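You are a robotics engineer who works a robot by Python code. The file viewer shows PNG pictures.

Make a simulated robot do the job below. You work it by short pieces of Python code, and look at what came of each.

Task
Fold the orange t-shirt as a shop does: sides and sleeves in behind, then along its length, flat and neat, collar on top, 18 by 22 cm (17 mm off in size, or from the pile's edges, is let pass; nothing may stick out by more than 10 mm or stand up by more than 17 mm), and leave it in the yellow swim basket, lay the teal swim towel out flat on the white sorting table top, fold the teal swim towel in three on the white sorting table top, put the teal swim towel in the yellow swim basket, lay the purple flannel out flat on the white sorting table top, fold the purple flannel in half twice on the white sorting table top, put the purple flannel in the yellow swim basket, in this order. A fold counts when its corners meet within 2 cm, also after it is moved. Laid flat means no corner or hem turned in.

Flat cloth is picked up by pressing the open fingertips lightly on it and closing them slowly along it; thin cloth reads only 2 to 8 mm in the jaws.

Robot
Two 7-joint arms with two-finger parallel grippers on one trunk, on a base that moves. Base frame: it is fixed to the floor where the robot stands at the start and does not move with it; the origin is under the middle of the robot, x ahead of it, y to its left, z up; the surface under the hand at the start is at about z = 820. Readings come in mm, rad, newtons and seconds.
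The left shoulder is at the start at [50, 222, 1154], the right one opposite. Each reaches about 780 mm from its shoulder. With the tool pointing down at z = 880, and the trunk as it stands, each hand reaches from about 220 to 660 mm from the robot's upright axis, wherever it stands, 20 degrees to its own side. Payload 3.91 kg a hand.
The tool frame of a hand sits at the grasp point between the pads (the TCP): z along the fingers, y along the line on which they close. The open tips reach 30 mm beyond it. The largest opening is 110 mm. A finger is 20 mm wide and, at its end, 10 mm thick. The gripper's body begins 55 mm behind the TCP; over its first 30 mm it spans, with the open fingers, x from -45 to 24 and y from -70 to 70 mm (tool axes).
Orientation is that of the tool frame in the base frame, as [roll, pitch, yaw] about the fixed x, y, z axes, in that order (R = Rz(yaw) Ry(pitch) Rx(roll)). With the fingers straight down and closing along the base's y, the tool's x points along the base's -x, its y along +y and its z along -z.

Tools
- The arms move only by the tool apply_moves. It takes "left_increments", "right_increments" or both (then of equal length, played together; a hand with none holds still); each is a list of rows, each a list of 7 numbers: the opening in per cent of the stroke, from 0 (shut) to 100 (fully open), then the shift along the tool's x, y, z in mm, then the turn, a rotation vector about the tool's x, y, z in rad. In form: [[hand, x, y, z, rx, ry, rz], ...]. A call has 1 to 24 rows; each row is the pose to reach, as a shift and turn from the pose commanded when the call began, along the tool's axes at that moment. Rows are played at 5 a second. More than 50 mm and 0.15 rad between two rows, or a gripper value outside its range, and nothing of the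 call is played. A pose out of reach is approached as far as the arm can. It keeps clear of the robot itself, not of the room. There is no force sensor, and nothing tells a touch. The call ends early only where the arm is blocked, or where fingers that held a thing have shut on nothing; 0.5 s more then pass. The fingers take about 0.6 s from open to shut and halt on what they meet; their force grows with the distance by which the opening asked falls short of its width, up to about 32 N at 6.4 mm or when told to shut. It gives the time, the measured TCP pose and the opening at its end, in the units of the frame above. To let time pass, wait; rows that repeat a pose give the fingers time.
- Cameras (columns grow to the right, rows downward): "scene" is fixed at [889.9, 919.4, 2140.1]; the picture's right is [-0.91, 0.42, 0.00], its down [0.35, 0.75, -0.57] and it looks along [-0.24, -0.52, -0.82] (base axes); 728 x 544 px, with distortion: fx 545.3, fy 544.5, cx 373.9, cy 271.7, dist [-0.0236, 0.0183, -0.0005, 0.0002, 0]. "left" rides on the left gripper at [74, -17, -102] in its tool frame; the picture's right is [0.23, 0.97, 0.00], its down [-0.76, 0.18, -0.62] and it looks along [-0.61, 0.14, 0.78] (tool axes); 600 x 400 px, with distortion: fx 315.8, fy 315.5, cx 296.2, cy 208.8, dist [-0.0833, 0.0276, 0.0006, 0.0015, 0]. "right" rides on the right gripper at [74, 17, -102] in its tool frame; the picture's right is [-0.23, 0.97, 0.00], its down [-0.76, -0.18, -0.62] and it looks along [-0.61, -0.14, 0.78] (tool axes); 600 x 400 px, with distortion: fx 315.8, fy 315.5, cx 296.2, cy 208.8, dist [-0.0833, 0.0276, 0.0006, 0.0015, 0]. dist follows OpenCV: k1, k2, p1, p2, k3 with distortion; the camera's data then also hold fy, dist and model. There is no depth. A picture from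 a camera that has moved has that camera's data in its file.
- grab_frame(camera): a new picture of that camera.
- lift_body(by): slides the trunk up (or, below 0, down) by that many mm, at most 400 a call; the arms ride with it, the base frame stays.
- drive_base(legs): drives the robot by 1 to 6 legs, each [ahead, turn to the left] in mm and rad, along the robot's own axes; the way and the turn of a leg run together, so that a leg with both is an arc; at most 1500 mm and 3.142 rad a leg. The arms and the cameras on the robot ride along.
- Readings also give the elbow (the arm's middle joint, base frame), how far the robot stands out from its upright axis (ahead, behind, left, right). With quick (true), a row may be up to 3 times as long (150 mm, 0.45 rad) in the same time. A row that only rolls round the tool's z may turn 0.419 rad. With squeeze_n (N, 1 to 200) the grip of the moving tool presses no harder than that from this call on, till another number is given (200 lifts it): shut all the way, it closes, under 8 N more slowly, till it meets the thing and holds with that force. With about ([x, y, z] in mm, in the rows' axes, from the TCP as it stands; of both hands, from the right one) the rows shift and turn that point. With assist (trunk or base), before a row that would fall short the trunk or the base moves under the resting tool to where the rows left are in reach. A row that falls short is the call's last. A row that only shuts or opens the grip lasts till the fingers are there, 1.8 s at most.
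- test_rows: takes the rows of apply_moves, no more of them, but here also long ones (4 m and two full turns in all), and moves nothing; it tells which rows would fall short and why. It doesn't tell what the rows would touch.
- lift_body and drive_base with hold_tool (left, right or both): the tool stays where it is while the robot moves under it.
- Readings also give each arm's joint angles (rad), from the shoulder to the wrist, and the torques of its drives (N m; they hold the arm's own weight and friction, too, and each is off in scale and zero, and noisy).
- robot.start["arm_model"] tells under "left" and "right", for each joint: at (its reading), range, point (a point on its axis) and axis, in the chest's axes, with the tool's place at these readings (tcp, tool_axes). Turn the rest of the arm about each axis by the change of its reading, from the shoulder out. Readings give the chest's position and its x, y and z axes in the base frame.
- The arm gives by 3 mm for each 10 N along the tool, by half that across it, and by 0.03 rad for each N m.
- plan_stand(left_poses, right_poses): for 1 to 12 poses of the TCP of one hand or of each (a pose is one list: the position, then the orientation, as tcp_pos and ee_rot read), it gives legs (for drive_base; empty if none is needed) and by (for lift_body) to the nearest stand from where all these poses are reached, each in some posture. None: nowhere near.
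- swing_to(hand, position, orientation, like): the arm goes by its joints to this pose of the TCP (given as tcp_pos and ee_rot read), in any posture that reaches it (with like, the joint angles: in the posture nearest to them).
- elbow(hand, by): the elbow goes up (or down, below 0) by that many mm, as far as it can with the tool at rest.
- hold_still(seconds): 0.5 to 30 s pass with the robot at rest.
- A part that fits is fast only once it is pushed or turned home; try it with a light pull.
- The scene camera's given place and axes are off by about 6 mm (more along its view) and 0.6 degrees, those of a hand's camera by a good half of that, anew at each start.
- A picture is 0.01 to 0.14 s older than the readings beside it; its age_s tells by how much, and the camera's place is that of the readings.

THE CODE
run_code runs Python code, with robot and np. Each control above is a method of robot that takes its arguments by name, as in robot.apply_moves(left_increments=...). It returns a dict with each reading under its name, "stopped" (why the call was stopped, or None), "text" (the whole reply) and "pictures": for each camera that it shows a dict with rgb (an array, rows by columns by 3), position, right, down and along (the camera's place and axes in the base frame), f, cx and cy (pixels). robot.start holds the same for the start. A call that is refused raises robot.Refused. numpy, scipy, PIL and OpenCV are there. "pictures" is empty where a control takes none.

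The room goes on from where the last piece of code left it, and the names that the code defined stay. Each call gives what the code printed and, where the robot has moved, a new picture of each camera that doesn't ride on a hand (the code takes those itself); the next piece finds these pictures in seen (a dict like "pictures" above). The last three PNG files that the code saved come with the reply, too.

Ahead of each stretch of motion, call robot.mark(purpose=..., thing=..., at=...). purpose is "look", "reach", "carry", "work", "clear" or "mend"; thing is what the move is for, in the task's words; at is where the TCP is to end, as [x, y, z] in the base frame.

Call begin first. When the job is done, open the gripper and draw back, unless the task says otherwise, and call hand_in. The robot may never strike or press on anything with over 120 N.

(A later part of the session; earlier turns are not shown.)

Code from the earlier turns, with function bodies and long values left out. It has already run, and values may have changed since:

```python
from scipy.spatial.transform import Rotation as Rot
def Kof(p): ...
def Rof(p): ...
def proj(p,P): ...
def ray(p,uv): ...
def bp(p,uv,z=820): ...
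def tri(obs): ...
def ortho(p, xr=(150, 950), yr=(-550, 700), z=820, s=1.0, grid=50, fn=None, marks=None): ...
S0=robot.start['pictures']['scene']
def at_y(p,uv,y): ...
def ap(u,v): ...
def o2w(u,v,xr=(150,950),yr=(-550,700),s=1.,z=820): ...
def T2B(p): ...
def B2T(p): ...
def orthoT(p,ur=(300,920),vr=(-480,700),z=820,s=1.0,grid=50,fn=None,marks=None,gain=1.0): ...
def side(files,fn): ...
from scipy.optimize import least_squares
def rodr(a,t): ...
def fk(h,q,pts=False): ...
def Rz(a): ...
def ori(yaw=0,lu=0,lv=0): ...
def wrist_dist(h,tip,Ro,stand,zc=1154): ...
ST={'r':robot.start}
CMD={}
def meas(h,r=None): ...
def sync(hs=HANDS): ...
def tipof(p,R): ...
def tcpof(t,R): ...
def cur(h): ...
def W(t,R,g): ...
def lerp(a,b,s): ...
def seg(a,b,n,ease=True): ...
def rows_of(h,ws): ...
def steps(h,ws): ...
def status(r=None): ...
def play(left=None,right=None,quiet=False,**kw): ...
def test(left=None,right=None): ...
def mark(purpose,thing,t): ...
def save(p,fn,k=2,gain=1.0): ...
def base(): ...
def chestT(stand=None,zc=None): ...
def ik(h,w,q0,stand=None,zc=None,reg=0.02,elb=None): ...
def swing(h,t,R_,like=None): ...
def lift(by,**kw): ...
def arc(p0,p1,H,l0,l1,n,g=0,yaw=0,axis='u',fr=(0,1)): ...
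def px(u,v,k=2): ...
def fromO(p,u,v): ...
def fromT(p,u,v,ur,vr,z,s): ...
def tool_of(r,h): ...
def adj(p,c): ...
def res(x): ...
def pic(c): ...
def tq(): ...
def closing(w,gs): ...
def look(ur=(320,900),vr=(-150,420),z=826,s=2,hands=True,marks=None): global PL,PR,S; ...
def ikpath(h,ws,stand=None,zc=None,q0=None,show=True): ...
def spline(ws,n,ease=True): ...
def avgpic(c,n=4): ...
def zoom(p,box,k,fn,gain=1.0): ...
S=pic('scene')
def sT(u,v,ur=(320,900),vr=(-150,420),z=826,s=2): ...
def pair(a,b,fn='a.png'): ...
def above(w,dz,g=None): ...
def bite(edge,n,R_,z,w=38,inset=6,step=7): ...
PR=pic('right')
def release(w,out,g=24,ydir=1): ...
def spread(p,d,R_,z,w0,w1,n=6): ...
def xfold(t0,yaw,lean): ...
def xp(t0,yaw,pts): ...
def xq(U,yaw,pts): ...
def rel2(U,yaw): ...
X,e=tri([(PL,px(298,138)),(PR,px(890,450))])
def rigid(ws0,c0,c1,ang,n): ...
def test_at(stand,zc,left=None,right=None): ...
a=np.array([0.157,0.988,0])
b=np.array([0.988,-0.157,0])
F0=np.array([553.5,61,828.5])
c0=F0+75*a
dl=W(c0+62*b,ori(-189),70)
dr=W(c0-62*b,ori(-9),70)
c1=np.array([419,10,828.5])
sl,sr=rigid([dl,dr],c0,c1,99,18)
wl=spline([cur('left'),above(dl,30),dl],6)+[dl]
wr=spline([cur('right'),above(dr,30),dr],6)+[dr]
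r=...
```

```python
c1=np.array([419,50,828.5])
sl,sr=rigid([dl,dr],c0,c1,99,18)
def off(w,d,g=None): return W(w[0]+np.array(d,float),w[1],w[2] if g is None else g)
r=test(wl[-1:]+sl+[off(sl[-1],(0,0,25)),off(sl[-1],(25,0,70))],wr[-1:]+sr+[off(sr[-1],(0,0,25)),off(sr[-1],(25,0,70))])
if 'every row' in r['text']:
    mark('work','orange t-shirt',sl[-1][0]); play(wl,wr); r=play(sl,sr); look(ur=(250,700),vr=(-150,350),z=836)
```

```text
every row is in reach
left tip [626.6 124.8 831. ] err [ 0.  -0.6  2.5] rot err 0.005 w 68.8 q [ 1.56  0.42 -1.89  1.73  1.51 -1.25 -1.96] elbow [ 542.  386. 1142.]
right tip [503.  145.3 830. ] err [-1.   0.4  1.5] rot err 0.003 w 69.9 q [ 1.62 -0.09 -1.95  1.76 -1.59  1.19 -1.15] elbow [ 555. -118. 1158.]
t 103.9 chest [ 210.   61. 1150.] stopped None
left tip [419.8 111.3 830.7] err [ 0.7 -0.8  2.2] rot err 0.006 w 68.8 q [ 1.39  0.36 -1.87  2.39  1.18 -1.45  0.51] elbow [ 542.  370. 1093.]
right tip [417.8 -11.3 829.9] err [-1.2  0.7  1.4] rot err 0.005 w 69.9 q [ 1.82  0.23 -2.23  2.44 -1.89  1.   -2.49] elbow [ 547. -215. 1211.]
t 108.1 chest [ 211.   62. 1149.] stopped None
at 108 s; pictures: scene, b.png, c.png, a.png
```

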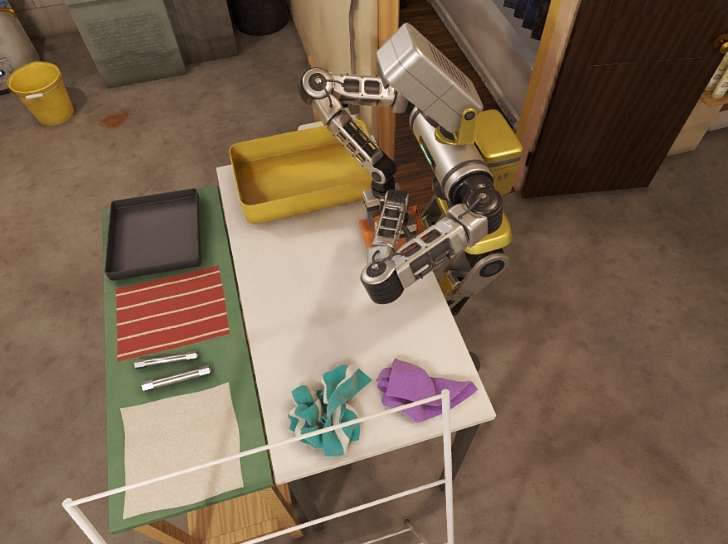

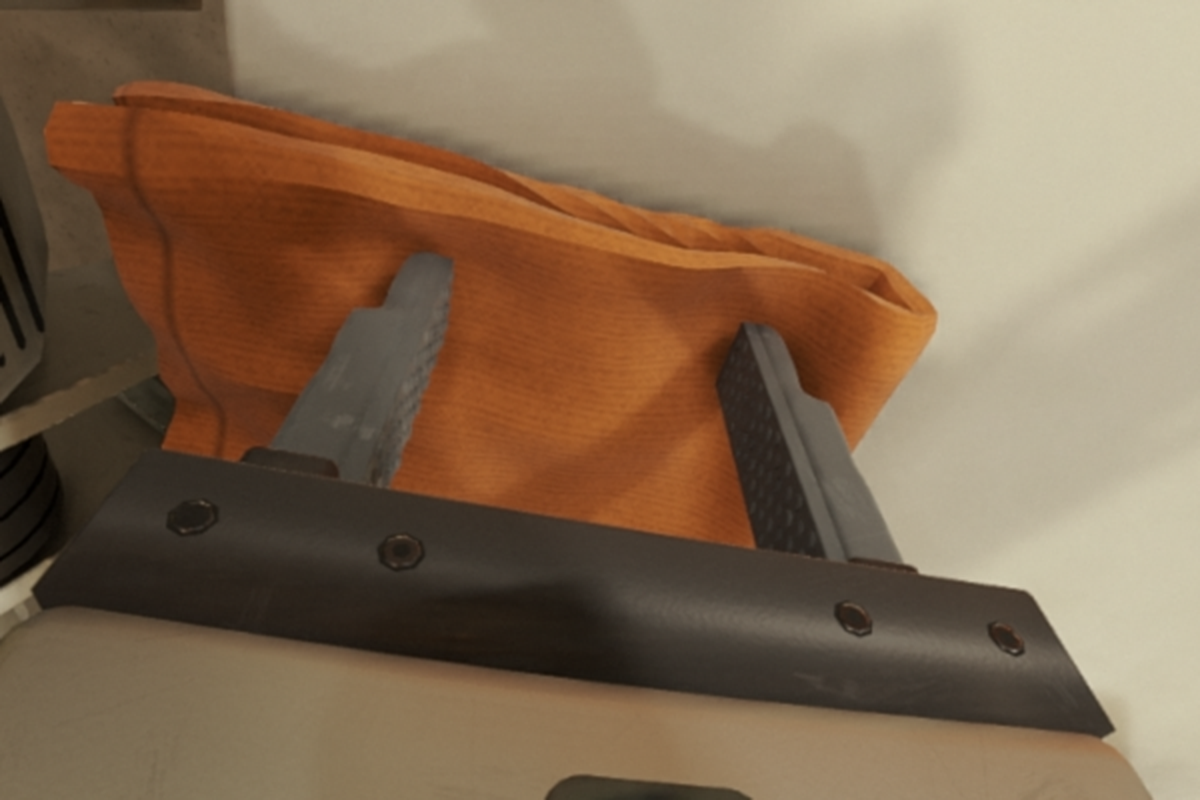

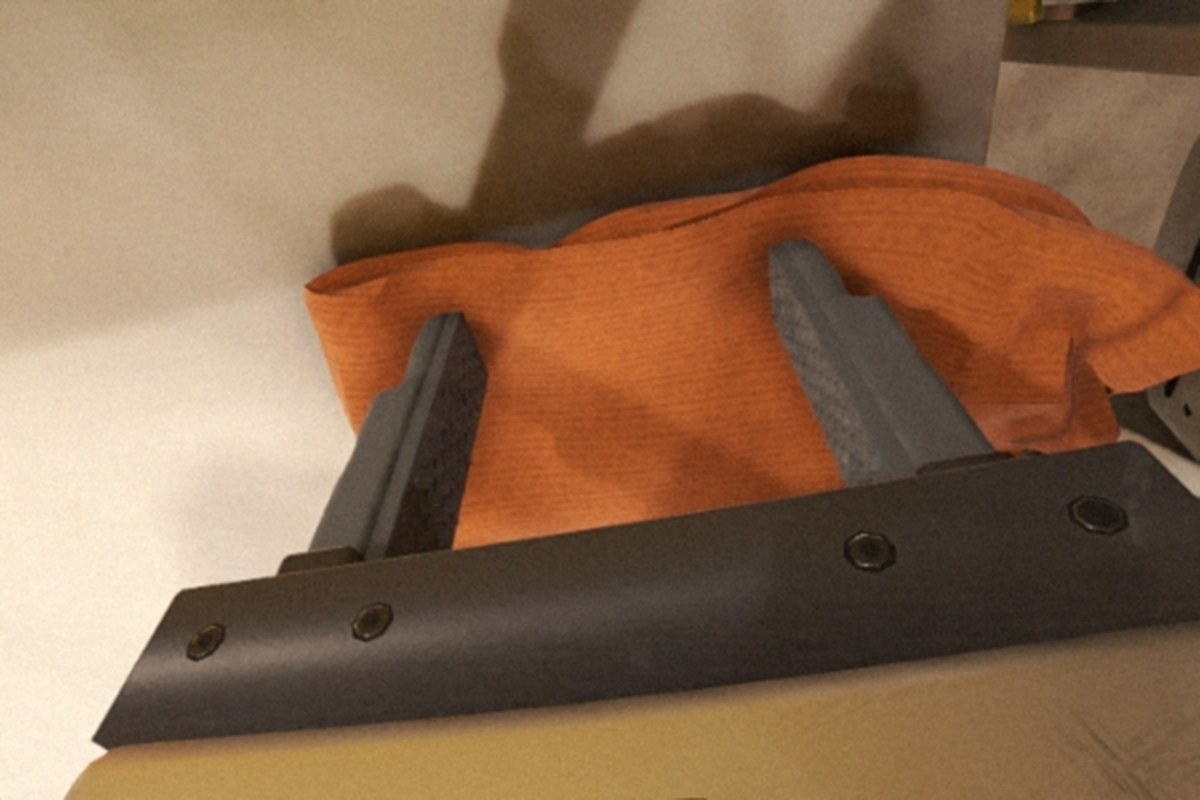

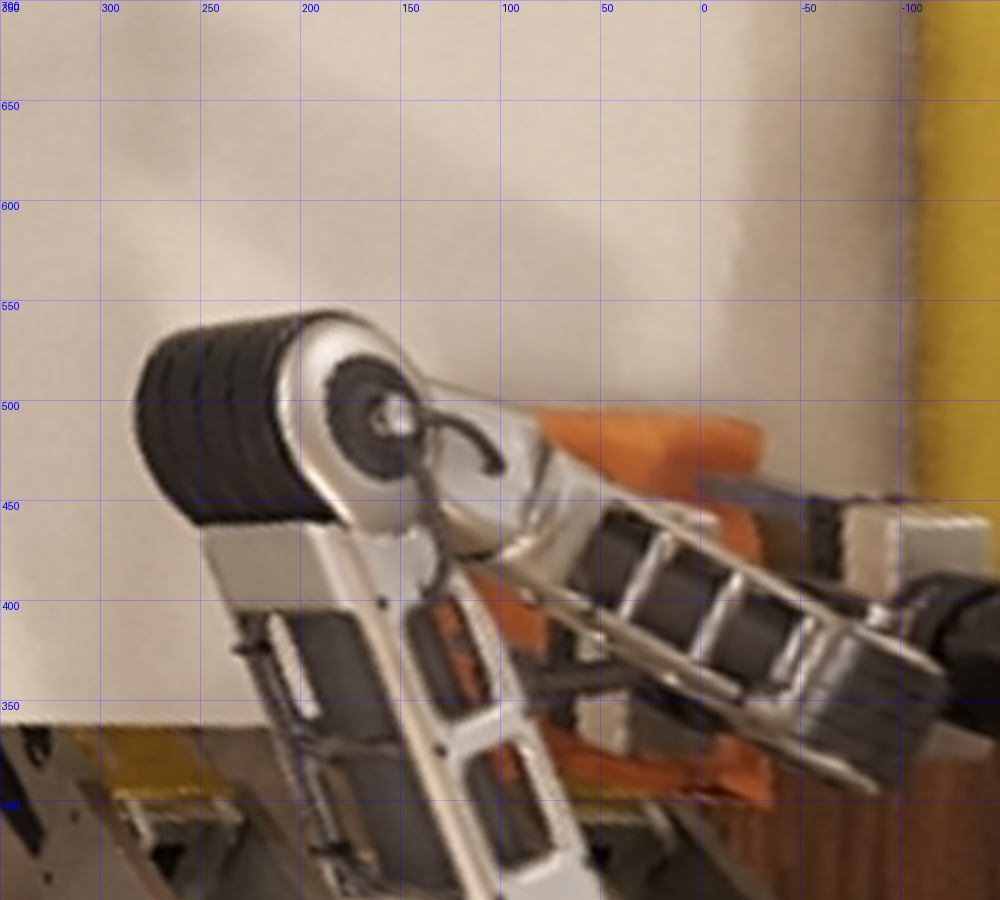

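```python
def drive(legs,**kw):
    r=robot.drive_base(legs=[[float(a),float(b)] for a,b in legs],**kw); ST['r']=r; sync()
    print('base',np.round(base(),1),r['stopped']); return r
def scurve(U1,V1,hd1=0):
    """two equal-length arcs from the present stand to (U1,V1,hd1)"""
    U0,V0,h0=base(); h0=np.radians(h0); h1=np.radians(hd1)
    def end(x):
        p=np.array([U0,V0]); h=h0
        for s_,t in ((x[0],x[1]),(x[0],h1-h0-x[1])):
            ch=s_*np.sinc(t/2/np.pi); p=p+ch*np.array([np.cos(h+t/2),np.sin(h+t/2)]); h+=t
        return p-[U1,V1]
    x=least_squares(end,[(U1-U0)/2,0.0],x_scale=[100,1]).x
    return [[x[0],x[1]],[x[0],h1-h0-x[1]]]
wl=spline([cur('left'),off(cur('left'),(0,0,30)),W((480,125,955),ori(-90),100)],7); wr=spline([cur('right'),off(cur('right'),(0,0,30)),W((480,-25,955),ori(90),100)],7)
mark('clear','orange t-shirt',wl[-1][0]); play(wl,wr)
PL1,PR1=pic('left'),pic('right')
legs=scurve(-90,-25); print(legs)
mark('reach','orange t-shirt',(326,112,829)); drive(legs); status(); look(ur=(230,560),vr=(-100,220),z=836,s=3)
```

```text
left tip [480.  125.  955.5] err [0.  0.  0.5] rot err 0.003 w 99.5 q [ 1.65  0.51 -1.54  2.32  1.67 -1.57  0.25] elbow [ 531.  410. 1172.]
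right tip [479.2 -25.  955.5] err [-0.8  0.   0.5] rot err 0.003 w 99.9 q [ 2.07  0.53 -1.93  2.36 -1.31  1.21 -3.01] elbow [ 496. -297. 1271.]
t 110.3 chest [ 211.   61. 1149.] stopped None
[[np.float64(-159.1703628384198), np.float64(0.5721210044367906)], [np.float64(-159.1703628384198), np.float64(-0.5677660275883596)]]
base [-90.6 -27.7   0. ] None
left tip [177.8  38.2 955. ] err [0. 0. 0.] rot err 0.0 w 99.5 q [ 1.65  0.5  -1.54  2.32  1.67 -1.57  0.25] elbow [ 227.  323. 1172.]
right tip [ 179.  -111.1  955.5] err [0. 0. 0.] rot err 0.0 w 99.9 q [ 2.07  0.53 -1.93  2.36 -1.31  1.21 -3.01] elbow [ 198. -383. 1271.]
t 114.1 chest [ -90.  -27. 1149.] stopped None
at 114 s; pictures: scene, b.png, c.png, a.png
```

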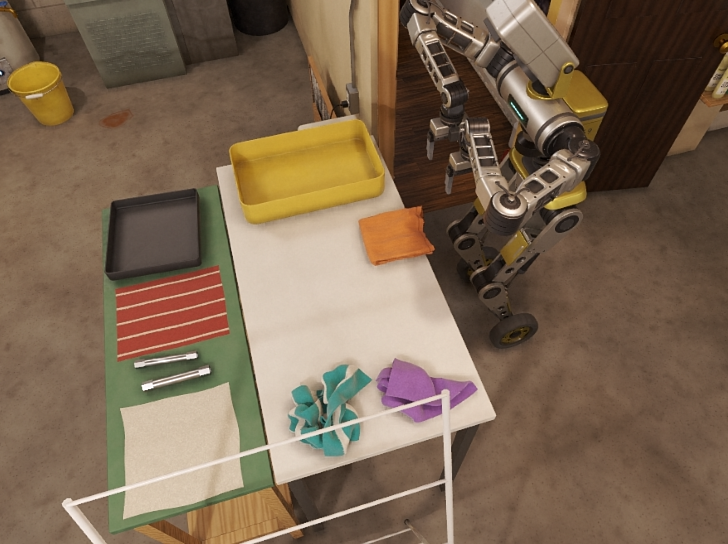

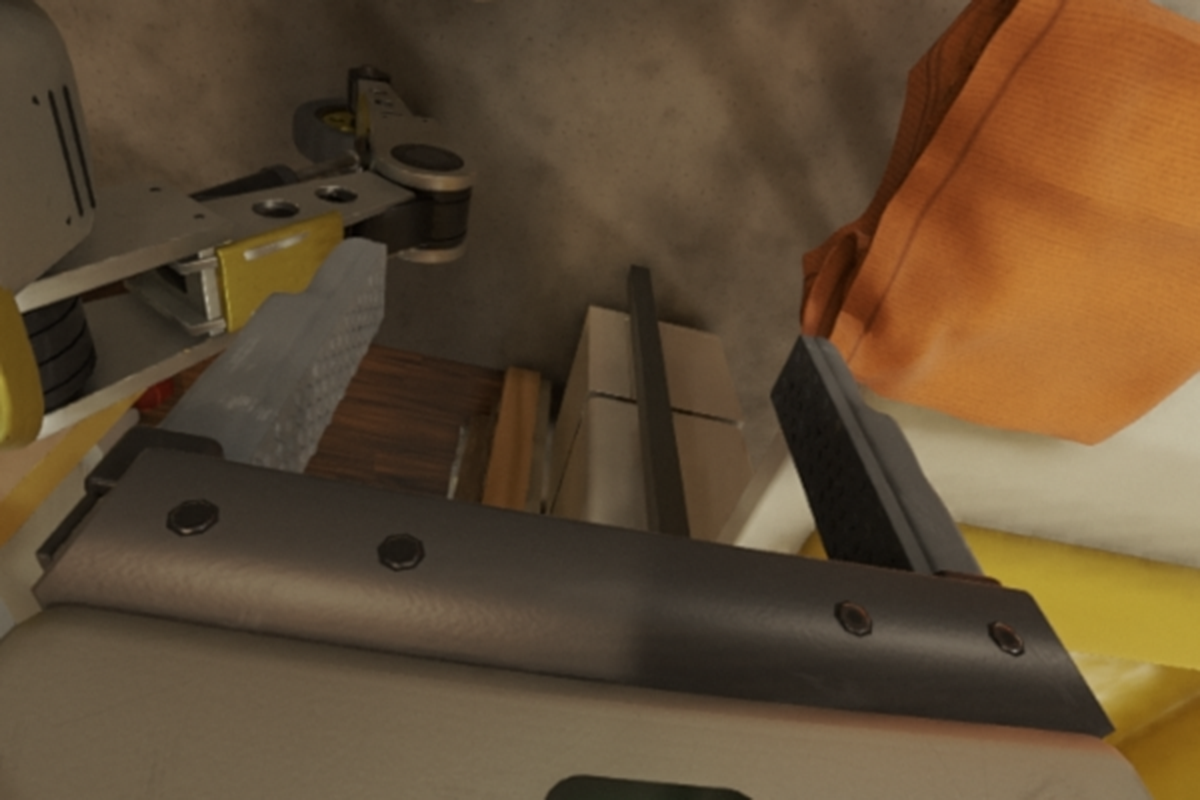

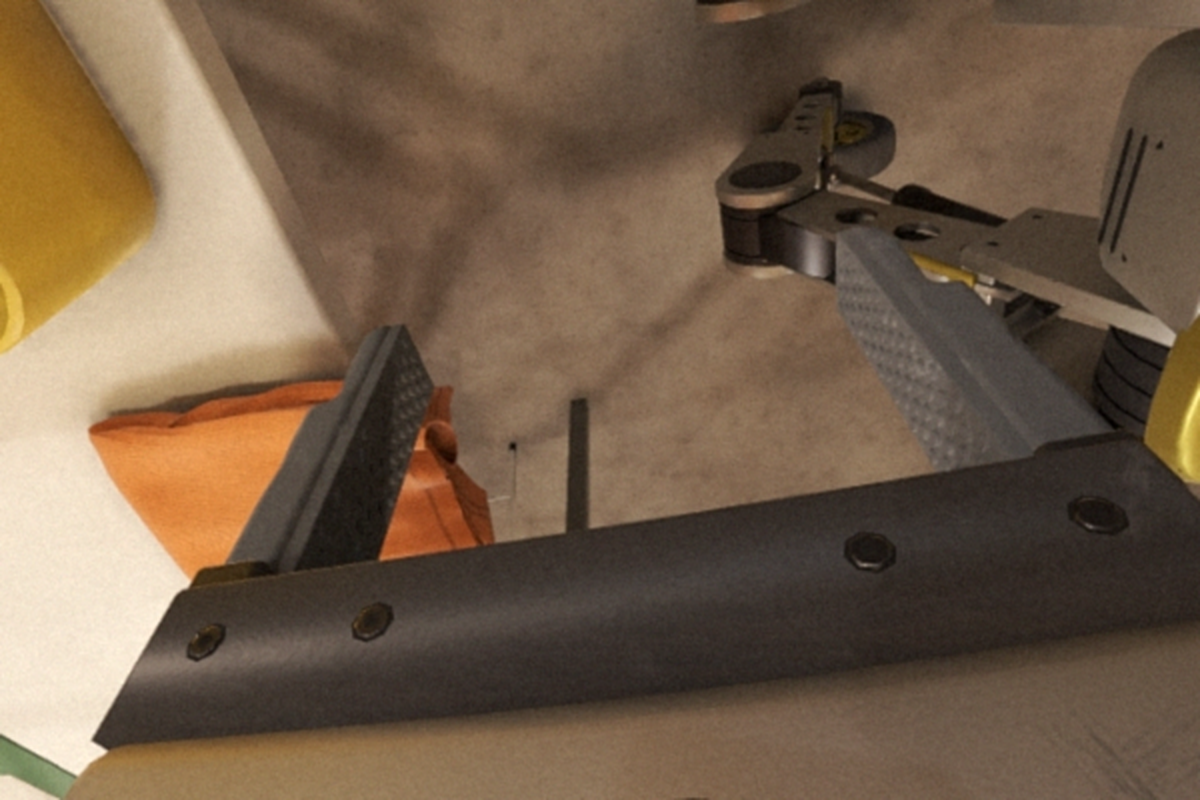

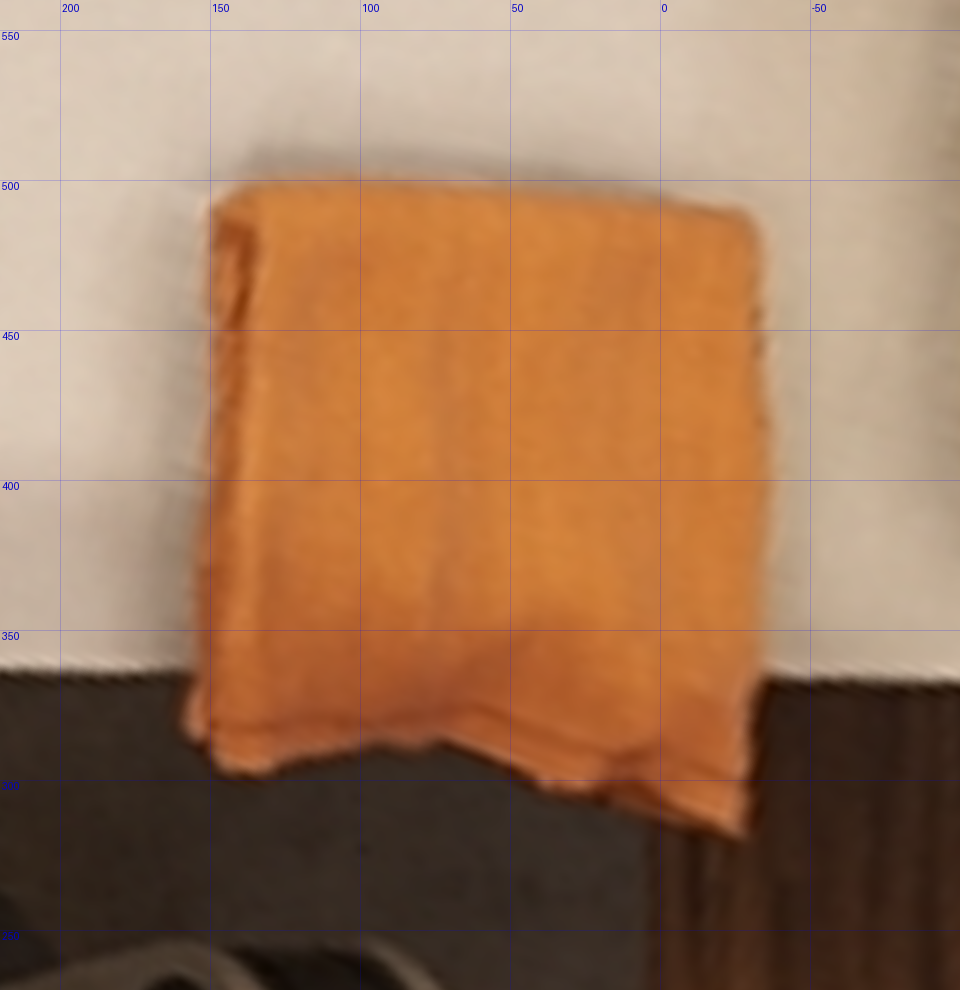

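```python
save(PL1,'a.png'); save(PR1,'b.png')
for hs in (64,68,72):
    gl=[W((200,60+hs+30,930),ori(-90,-10),100),W((255,60+hs,835),ori(-90,-60),100),W((324,60+hs,829),ori(-90,-60),100),W((400,60+hs,980),ori(-90,-30),0),W((450,60+hs,1135),ori(-90,0),0)]
    gr=[W((200,-130,930),ori(-60,-10),100),W((255,60-hs,835),ori(-90,-60),100),W((324,60-hs,829),ori(-90,-60),100),W((400,60-hs,980),ori(-90,-30),0),W((450,60-hs,1135),ori(-90,0),0)]
    print(hs,end=' '); test(gl,gr)
w=W((255,-4,835),ori(90,-60),100)
for q0 in (np.array(ST['r']['right_joint angles']),np.array([0.6,0.6,-1.6,2.2,0.3,-1.2,1.0])):
    print(ik('right',w,q0,reg=0.05))
print(ik('left',W((255,124,835),ori(-90,-60),100),np.array(ST['r']['left_joint angles']),reg=0.05))
```

```text
64 left hand would fall short: row 1, 2, 3, 4 (row 1: joint 4 at its end (1 is at the shoulder); short by 27.0 mm and 0.052 rad; another posture of the arm reaches the last pose; with assist the robot looks for a place from which the rows are in reach)
right hand would fall short: row 2, 3, 4, 5 (row 2: the arm would meet the other arm; short by 83.0 mm and 2.74 rad; another posture of the arm reaches the last pose; with assist the robot looks for a place from which the rows are in reach)
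68 left hand would fall short: row 1, 2, 3 (row 1: joint 4 at its end (1 is at the shoulder); short by 32.0 mm and 0.035 rad; another posture of the arm reaches the last pose; with assist the robot looks for a place from which the rows are in reach)
right hand would fall short: row 2, 3, 4, 5 (row 2: joint 6, 7 at its end (1 is at the shoulder); short by 81.0 mm and 2.705 rad; another posture of the arm reaches the last pose; with assist the robot looks for a place from which the rows are in reach)
72 left hand would fall short: row 1, 2, 3 (row 1: joint 4 at its end (1 is at the shoulder); short by 35.0 mm and 0.052 rad; another posture of the arm reaches the last pose; with assist the robot looks for a place from which the rows are in reach)
right hand would fall short: row 2, 3, 4, 5 (row 2: joint 7 at its end (1 is at the shoulder); short by 79.0 mm and 2.705 rad; another posture of the arm reaches the last pose; with assist the robot looks for a place from which the rows are in reach)
(array([ 1.58047975, -0.34430867, -2.38003799,  2.06207472, -2.5218589 ,
        1.80964995, -2.00666033]), np.float64(0.0018910369191708631), array([ 235.867944  , -134.31351384, 1137.41558786]))
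(array([ 0.94175325,  0.10047458, -1.94416434,  2.062075  , -0.14708021,
       -2.00713   ,  0.31544232]), np.float64(0.003143893010653408), array([ 197.581855  , -259.29679509,  968.02028744]))
(array([ 1.39967229,  0.46427065, -2.53774194,  2.43299919, -0.16095992,
       -1.86899078,  0.7887348 ]), np.float64(0.0027391904627498296), array([ 222.29509231,  319.70775098, 1086.74809001]))
at 114 s; pictures: scene, a.png, b.png
```

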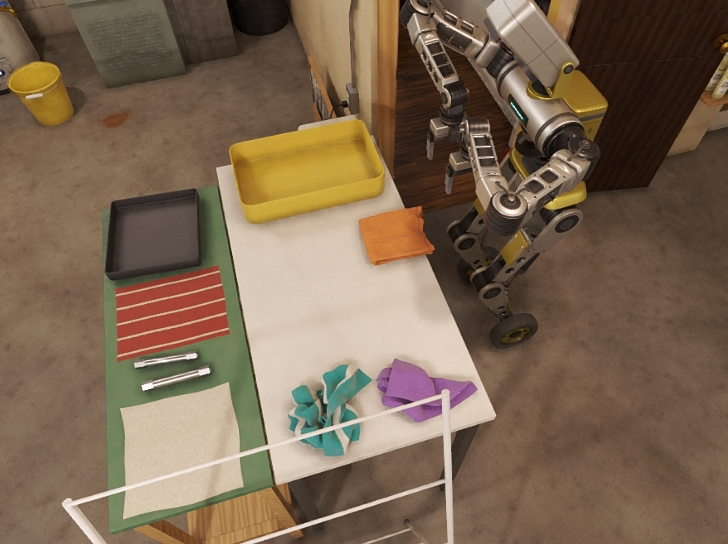

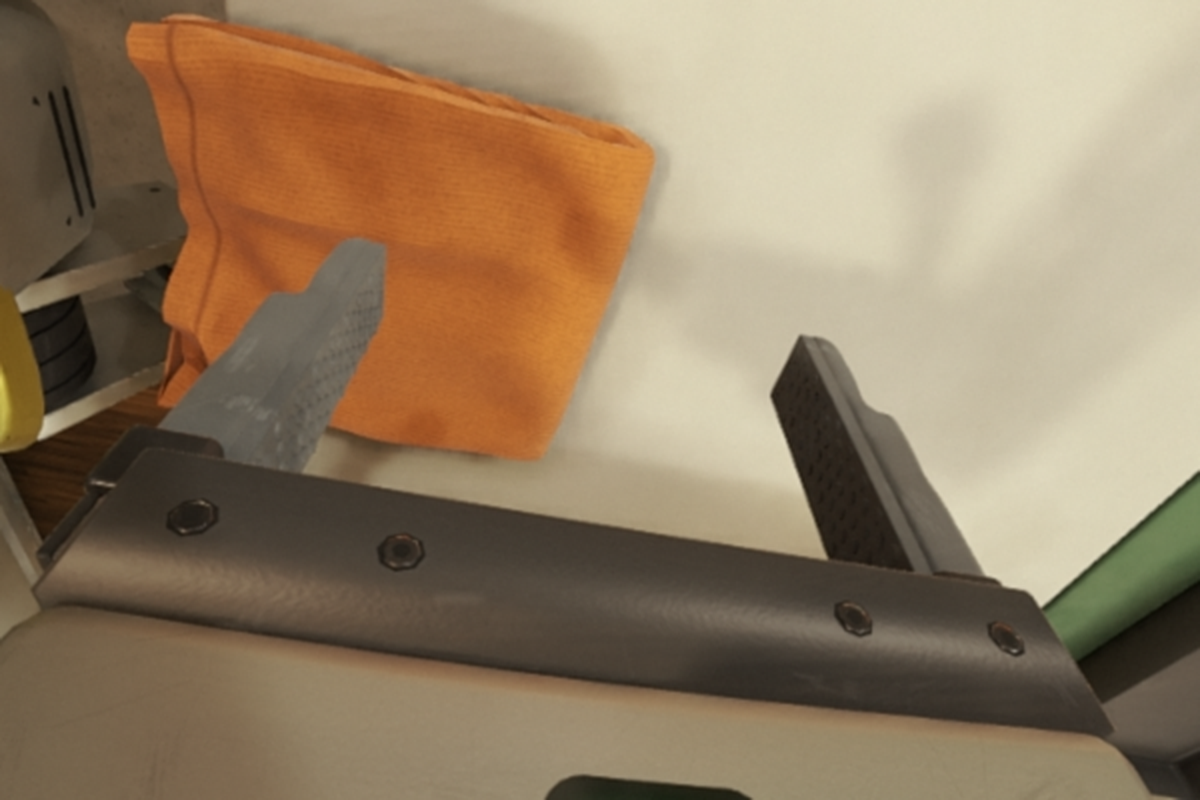

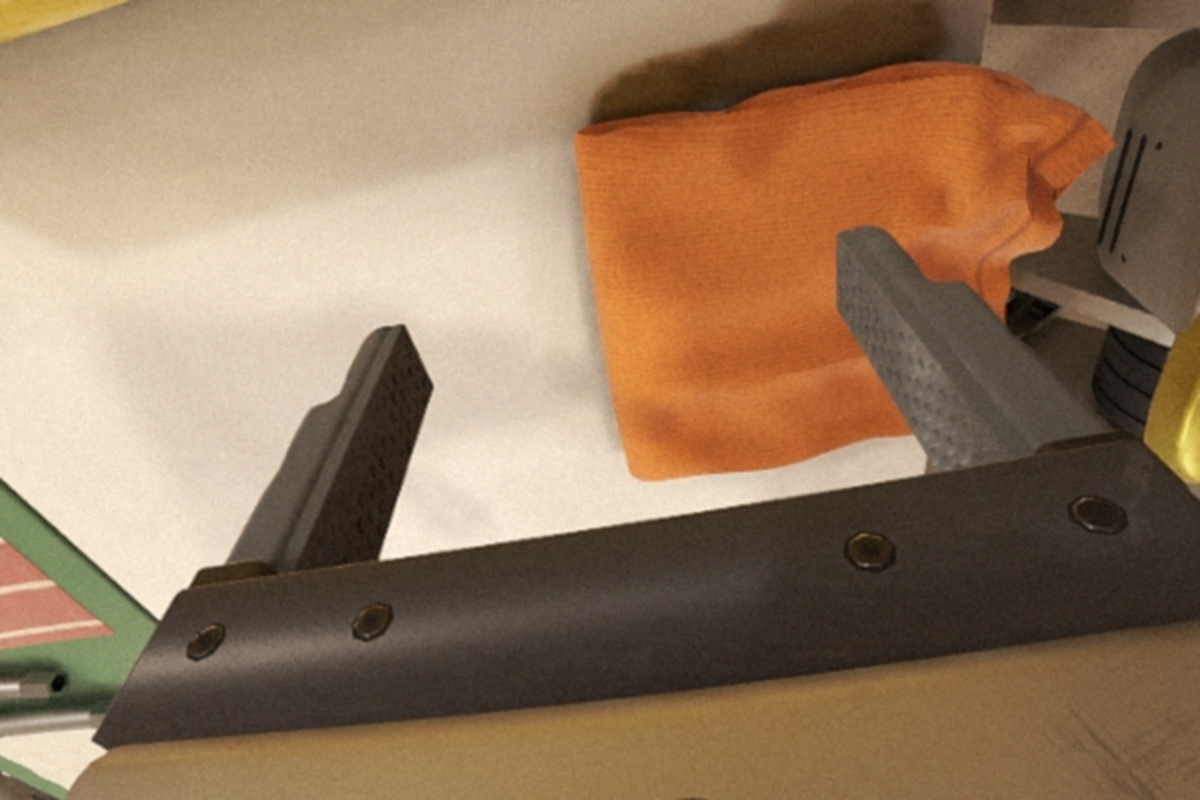

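```python
def rows_of(h,ws):
    p0,R0_=CMD[h]; out=[]; prev=np.zeros(3)
    for t,R_,g in ws:
        p=tcpof(t,R_); rv=Rot.from_matrix(R0_.T@R_).as_rotvec(); n=np.linalg.norm(rv)
        if n>1e-6:
            alt=rv-2*np.pi*rv/n
            if np.linalg.norm(alt-prev)<np.linalg.norm(rv-prev): rv=alt
        prev=rv
        out.append([float(np.clip(g/110*100,0,100))]+[float(x) for x in R0_.T@(p-p0)]+[float(x) for x in rv])
    return out
for hs in (64,68,72):
  for lam in (50,):
    gl=[W((220,80,920),ori(-90,-10),100),W((240,110,890),ori(-90,-20),100),W((250,60+hs,860),ori(-90,-30),100),W((262,60+hs,835),ori(-90,-lam),100),W((324,60+hs,829),ori(-90,-lam),100),W((400,60+hs,980),ori(-90,-30),0),W((430,60+hs,1135),ori(-90,0),0)]
    gr=[W((200,-110,930),ori(30,0),100),W((220,-90,900),ori(-30,-10),100),W((250,-50,860),ori(-80,-30),100),W((262,60-hs,835),ori(-90,-lam),100),W((324,60-hs,829),ori(-90,-lam),100),W((400,60-hs,980),ori(-90,-30),0),W((430,60-hs,1135),ori(-90,0),0)]
    print(hs,lam,end=' '); test(gl,gr)
```

```text
64 50 left hand would fall short: row 4 (row 4: joint 4 at its end (1 is at the shoulder); short by 31.0 mm and 0.349 rad; another posture of the arm reaches the last pose; with assist the robot looks for a place from which the rows are in reach)
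68 50 left hand would fall short: row 4 (row 4: joint 4 at its end (1 is at the shoulder); short by 31.0 mm and 0.349 rad; another posture of the arm reaches the last pose; with assist the robot looks for a place from which the rows are in reach)
72 50 left hand would fall short: row 3, 4 (row 3: joint 4 at its end (1 is at the shoulder); short by 11.0 mm and 0.052 rad; another posture of the arm reaches the last pose; with assist the robot looks for a place from which the rows are in reach)
at 114 s; pictures: scene
```

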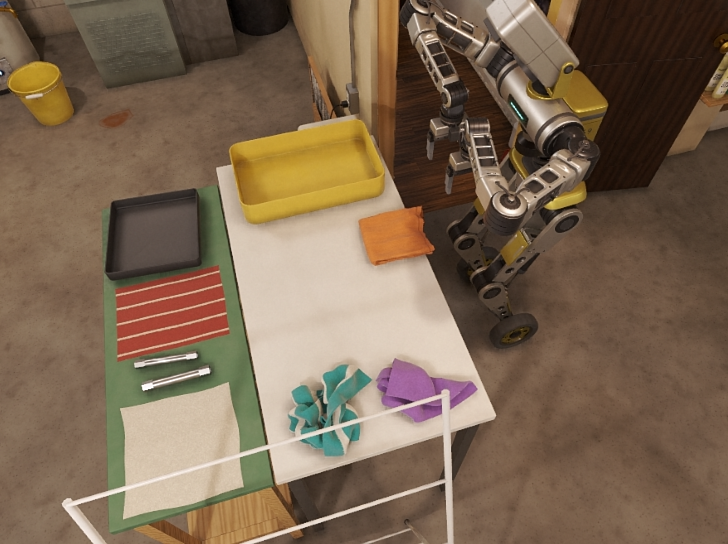

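```python
hs=68
for zc in (1190,1234):
  for lam in (52,62):
    gl=[W((220,80,920),ori(-90,-10),100),W((240,110,890),ori(-90,-20),100),W((250,60+hs,860),ori(-90,-30),100),W((262,60+hs,830),ori(-90,-lam),100),W((324,60+hs,829),ori(-90,-lam),100),W((350,60+hs,900),ori(-90,-40),0),W((400,60+hs,980),ori(-90,-20),0),W((430,60+hs,1135),ori(-90,0),0)]
    gr=[W((200,-110,930),ori(30,0),100),W((220,-90,900),ori(-30,-10),100),W((250,-50,860),ori(-80,-30),100),W((262,60-hs,830),ori(-90,-lam),100),W((324,60-hs,829),ori(-90,-lam),100),W((350,60-hs,900),ori(-90,-40),0),W((400,60-hs,980),ori(-90,-20),0),W((430,60-hs,1135),ori(-90,0),0)]
    print(zc,lam,end=' '); test_at(base(),zc,gl,gr)
for Vb in (-110,-150):
  for zc in (1190,1120):
    Vc=-258
    gl=[W((520,Vb+70,1000),ori(-90),0),W((520,Vb+70,1050),ori(-90),0),W((500,Vb+70,1100),ori(-90),0)]+[W((u,Vc+hs,z),ori(-90,l),0) for u,z,l in ((450,1135,0),(410,1030,0),(500,960,20),(590,845,40))]
    gr=[W((500,Vb-100,1000),ori(30),0),W((500,Vb-100,1050),ori(-30),0),W((500,Vb-100,1100),ori(-90),0)]+[W((u,Vc-hs,z),ori(-90,l),0) for u,z,l in ((450,1135,0),(410,1030,0),(500,960,20),(590,845,40))]
    print(Vb,zc,end=' '); test_at((205,Vb,0),zc,gl,gr)
```

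```text
1190 52 every row is in reach
1190 62 every row is in reach
1234 52 every row is in reach
1234 62 every row is in reach
-110 1190 left hand would fall short: row 6, 7 (row 6: the arm would meet the other arm; short by 103.0 mm and 0.297 rad; the last pose is in reach with the trunk moved by -50.0 mm; with assist the robot looks for a place from which the rows are in reach)
right hand would fall short: row 5, 6 (row 5: joint 4 at its end (1 is at the shoulder); short by 70.0 mm and 0.0 rad; another posture of the arm reaches the last pose; with assist the robot looks for a place from which the rows are in reach)
-110 1120 left hand would fall short: row 4, 5 (row 4: the arm would meet the robot's body; short by 53.0 mm and 0.0 rad; another posture of the arm reaches the last pose; with assist the robot looks for a place from which the rows are in reach)
right hand would fall short: row 5 (row 5: joint 4 at its end (1 is at the shoulder); short by 19.0 mm and 0.0 rad; another posture of the arm reaches the last pose; with assist the robot looks for a place from which the rows are in reach)
-150 1190 left hand would fall short: row 6 (row 6: the arm would meet the other arm; short by 105.0 mm and 0.297 rad; another posture of the arm reaches the last pose; with assist the robot looks for a place from which the rows are in reach)
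right hand would fall short: row 5, 6 (row 5: joint 4 at its end (1 is at the shoulder); short by 64.0 mm and 0.0 rad; another posture of the arm reaches the last pose; with assist the robot looks for a place from which the rows are in reach)
-150 1120 left hand would fall short: row 4, 5 (row 4: the arm would meet the robot's body; short by 47.0 mm and 0.0 rad; another posture of the arm reaches the last pose; with assist the robot looks for a place from which the rows are in reach)
right hand would fall short: row 5 (row 5: joint 4 at its end (1 is at the shoulder); short by 14.0 mm and 0.0 rad; another posture of the arm reaches the last pose; with assist the robot looks for a place from which the rows are in reach)
at 114 s; pictures: scene
```

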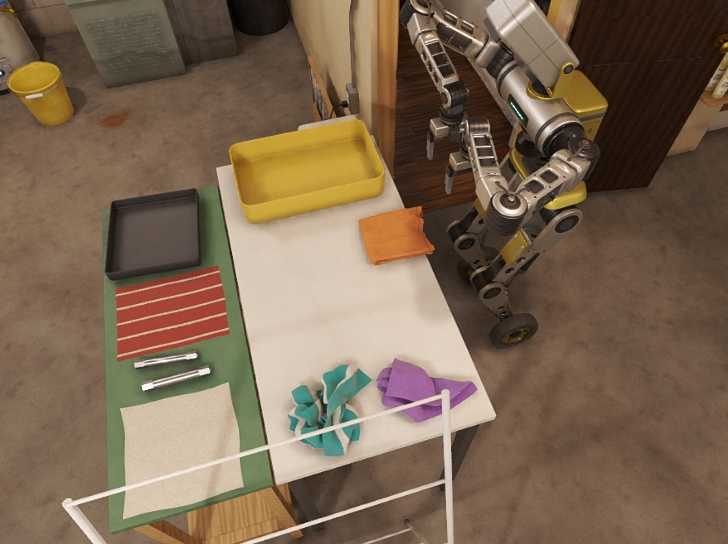

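```python
mark('reach','orange t-shirt',(262,128,828)); lift(45)
lam=62
wl=spline([cur('left'),W((220,90,930),ori(-90,-10),100),W((243,122,880),ori(-90,-28),100),W((255,128,828),ori(-90,-lam),100)],27)
wr=spline([cur('right'),W((200,-110,940),ori(30,0),100),W((220,-90,900),ori(-30,-10),100),W((245,-45,860),ori(-80,-32),100),W((255,-8,828),ori(-90,-lam),100)],31,ease=False)
print(steps('left',wl),steps('right',wr))
r=test(wl[2::3]+[wl[-1]],wr[2::3]+[wr[-1]])
if 'every row' in r['text'] and steps('right',wr)[1]<0.15:
    play(wl,wr); look(ur=(230,560),vr=(-100,220),z=836,s=3)
```

```text
(np.float64(11.410581027931027), 0.06658952933682502) (np.float64(12.05414234783969), 0.1245903642818209)
every row is in reach
left tip [255.  127.8 828.8] err [ 0.  -0.2  0.8] rot err 0.007 w 99.5 q [ 0.87  0.76 -2.13  2.25 -0.56 -1.64  0.41] elbow [ 125.  389. 1041.]
right tip [255.3  -8.4 829.1] err [ 0.3 -0.4  1.1] rot err 0.006 w 99.9 q [ 1.29 -0.22 -2.42  1.92 -2.82  1.89  0.99] elbow [ 232. -170. 1101.]
t 122.4 chest [ -90.  -27. 1195.] stopped None
at 122 s; pictures: scene, b.png, c.png, a.png
```

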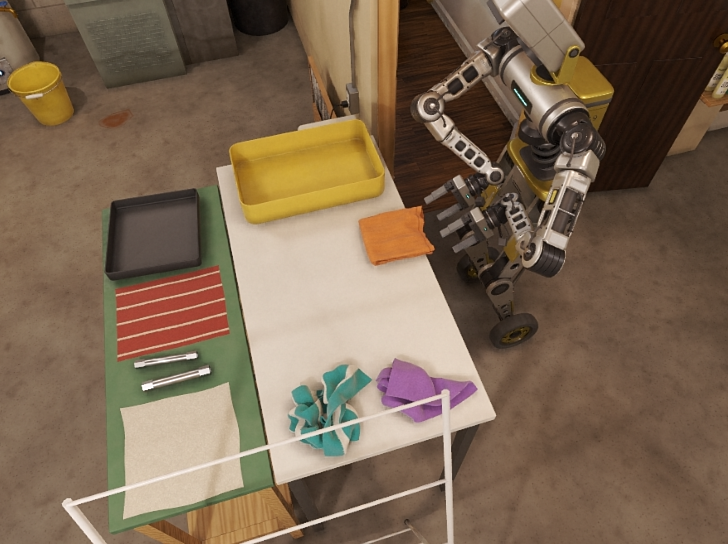

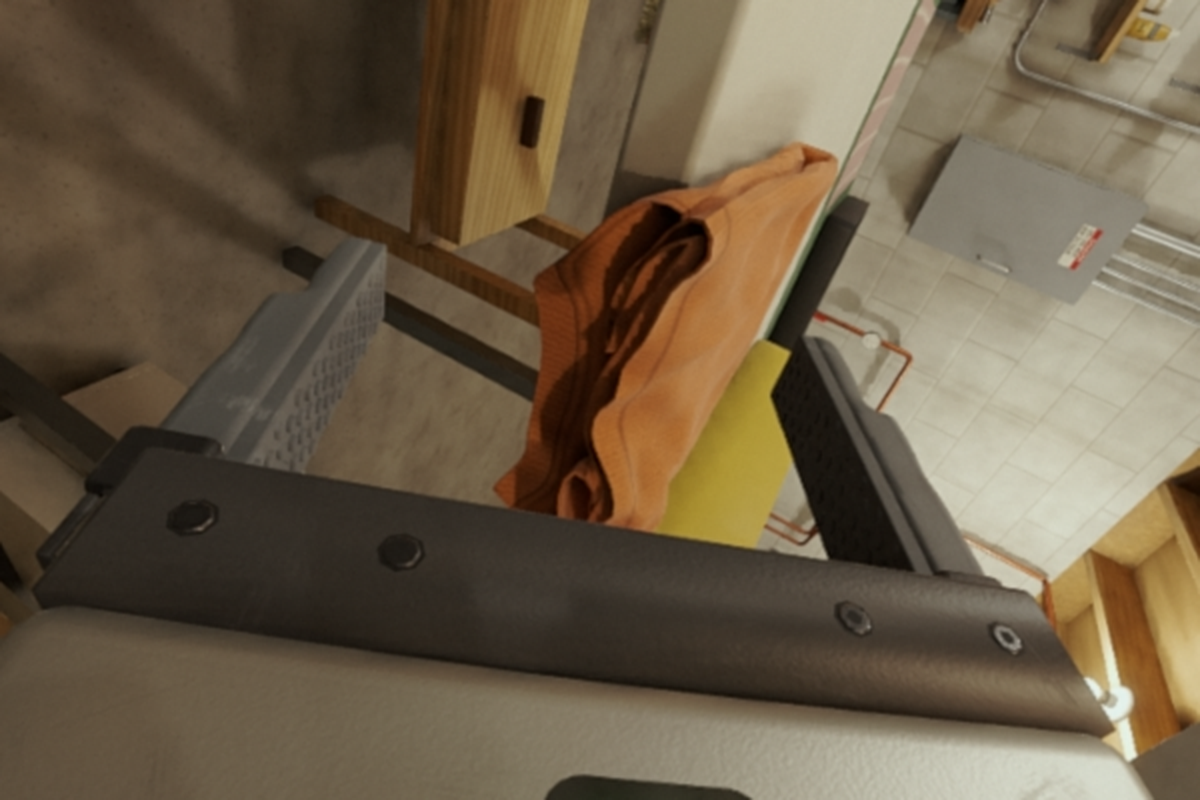

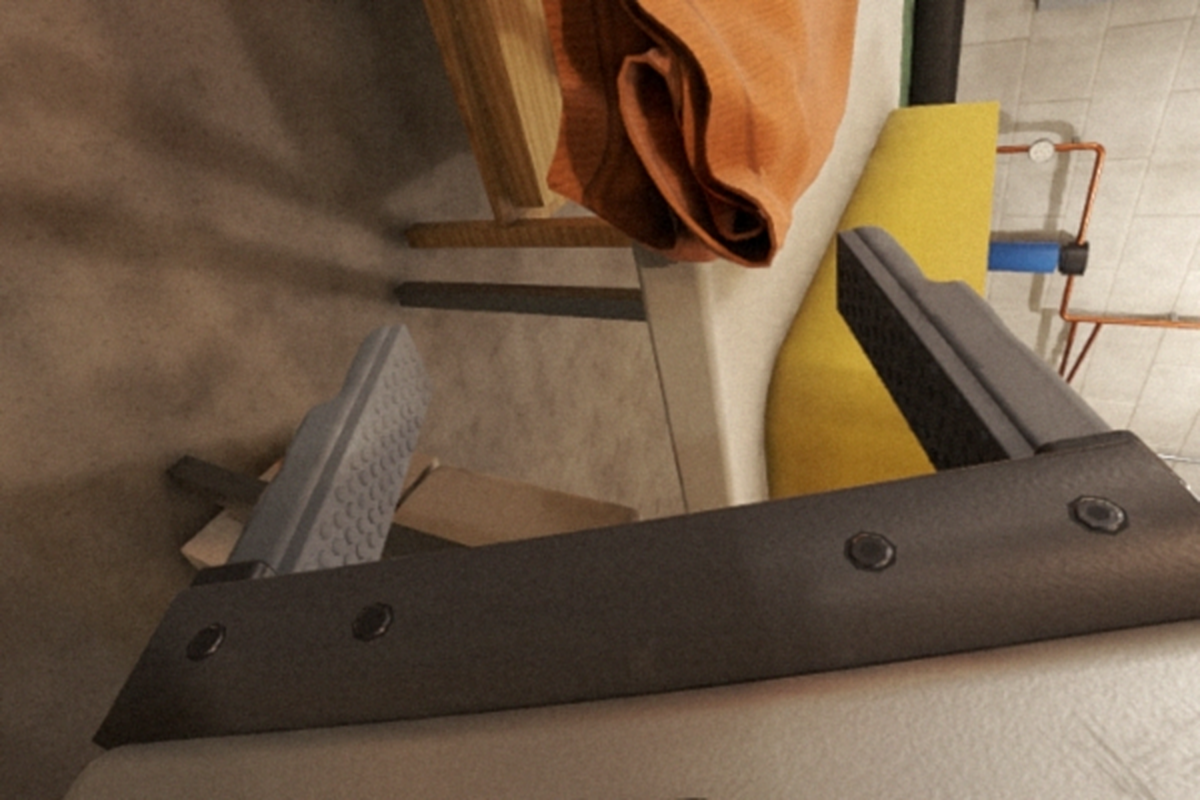

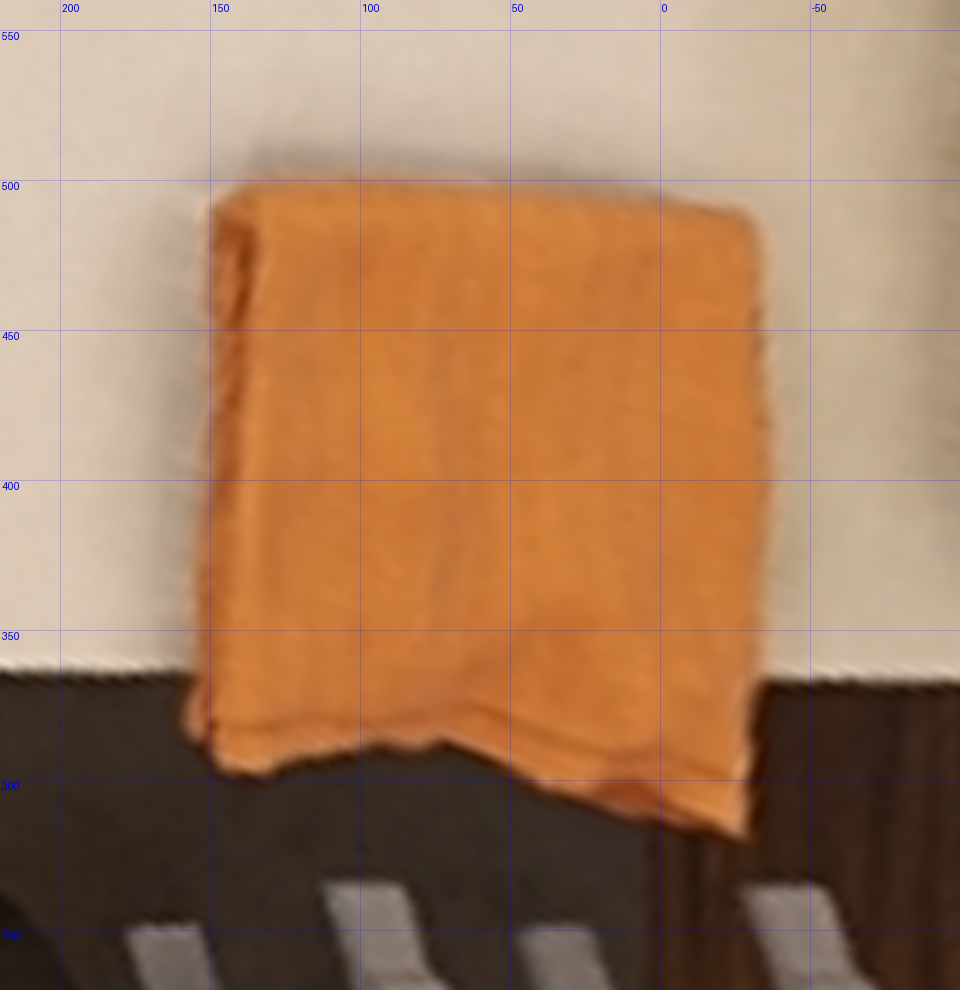

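```python
print(B2T(bp(PL,[px(738,5),px(686,175)],820)).round(1),B2T(bp(PR,[px(713,268),px(728,503)],820)).round(1))
X,e=tri([(PL,px(493,488)),(PR,px(547,183))]); print('right neck',B2T(X).round(1),np.round(e,1))
def atV(p,uv,v):
    d=B2T(ray(p,uv)[0]); o=B2T(p['position']); return o+d*(v-o[1])/d[1]
print('left neck',atV(PL,px(533,280),103).round(1),'left shoulder',atV(PL,px(648,200),148).round(1),'left hem',atV(PL,px(690,218),148).round(1))
print('right hem',atV(PR,px(772,262),-25).round(1),'right shoulder',atV(PR,px(680,258),-28).round(1))
```

```text
[[317.3 198.1 820. ]
 [319.9 151.2 820. ]] [[ 340.8  -42.1  820. ]
 [ 324.3 -149.7  820. ]]
right neck [298.    7.9 788.4] [1.2 1.2]
left neck [305.5 103.  783.2] left shoulder [295.1 148.  818.9] left hem [294.8 148.  832.1]
right hem [313.9 -25.  849.7] right shoulder [321.3 -28.  817. ]
at 122 s; pictures: none, as the robot has not moved
```

```python
def bylower(U,V,z,lam,g,yaw=-90):
    R_=ori(yaw,-lam); y=R_[:,1]*np.sign(R_[2,1]); return W(np.array([U,V,z])+y*g/2,R_,g)
def edgegrip(V,lam,Ut=323):
    a=bylower(Ut-14,V,770,lam-4,108); b=bylower(Ut-2,V,812,lam,60); c=bylower(Ut,V,822,lam,9)
    return a,b,c
for lam in (76,72,68):
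    gl=edgegrip(126,lam); gr=edgegrip(-7,lam); print(lam,end=' ')
    r=test([bylower(275,126,768,lam-8,108)]+list(gl),[bylower(275,-7,768,lam-8,108)]+list(gr))
    if 'every row' in r['text']: break
```

```text
76 right hand would fall short: row 4 (row 4: joint 3, 5 at its end (1 is at the shoulder); short by 16.0 mm and 0.0 rad; the last pose is in reach with the trunk moved by -50.0 mm; with assist the robot looks for a place from which the rows are in reach)
72 every row is in reach
at 122 s; pictures: scene
```

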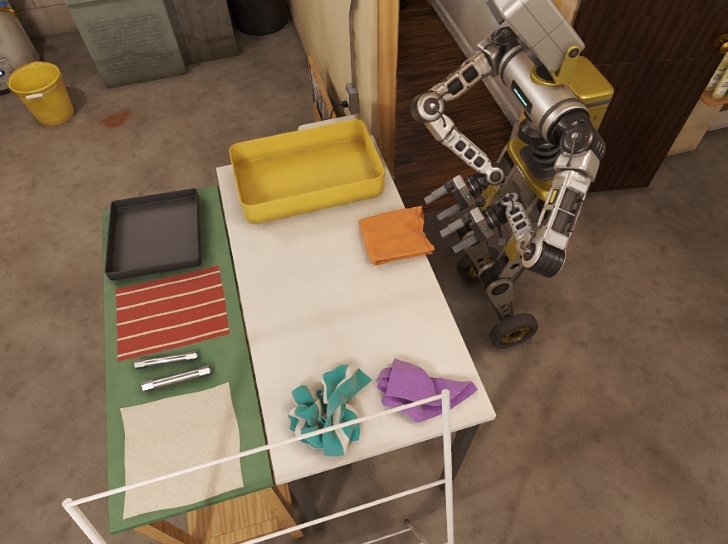

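```python
def lag(ws,g0):
    gs=[g0]+[w[2] for w in ws]
    return [W(w[0],w[1],g) for w,g in zip(ws+[ws[-1]],gs)]
lam=72; gl=edgegrip(126,lam); gr=edgegrip(-7,lam)
wl=spline([cur('left'),bylower(270,126,768,lam-8,108),gl[0]],5)+lag(seg(gl[0],gl[1],4),108)
wr=spline([cur('right'),bylower(270,-7,768,lam-8,108),gr[0]],5)+lag(seg(gr[0],gr[1],4),108)
play(wl,wr); look(ur=(230,560),vr=(-100,220),z=836,s=3)
```

```text
left tip [330.6 125.8 840.8] err [ 0.3 -0.2  0.3] rot err 0.004 w 59.6 q [ 0.94  0.72 -2.06  2.06 -0.61 -1.55  0.46] elbow [ 142.  378. 1046.]
right tip [330.2  -7.4 841.3] err [-0.1 -0.4  0.8] rot err 0.004 w 60.3 q [ 1.37 -0.24 -2.5   1.75 -2.87  1.8   1.  ] elbow [ 237. -165. 1121.]
t 125.5 chest [ -90.  -27. 1194.] stopped None
at 126 s; pictures: scene, b.png, c.png, a.png
```

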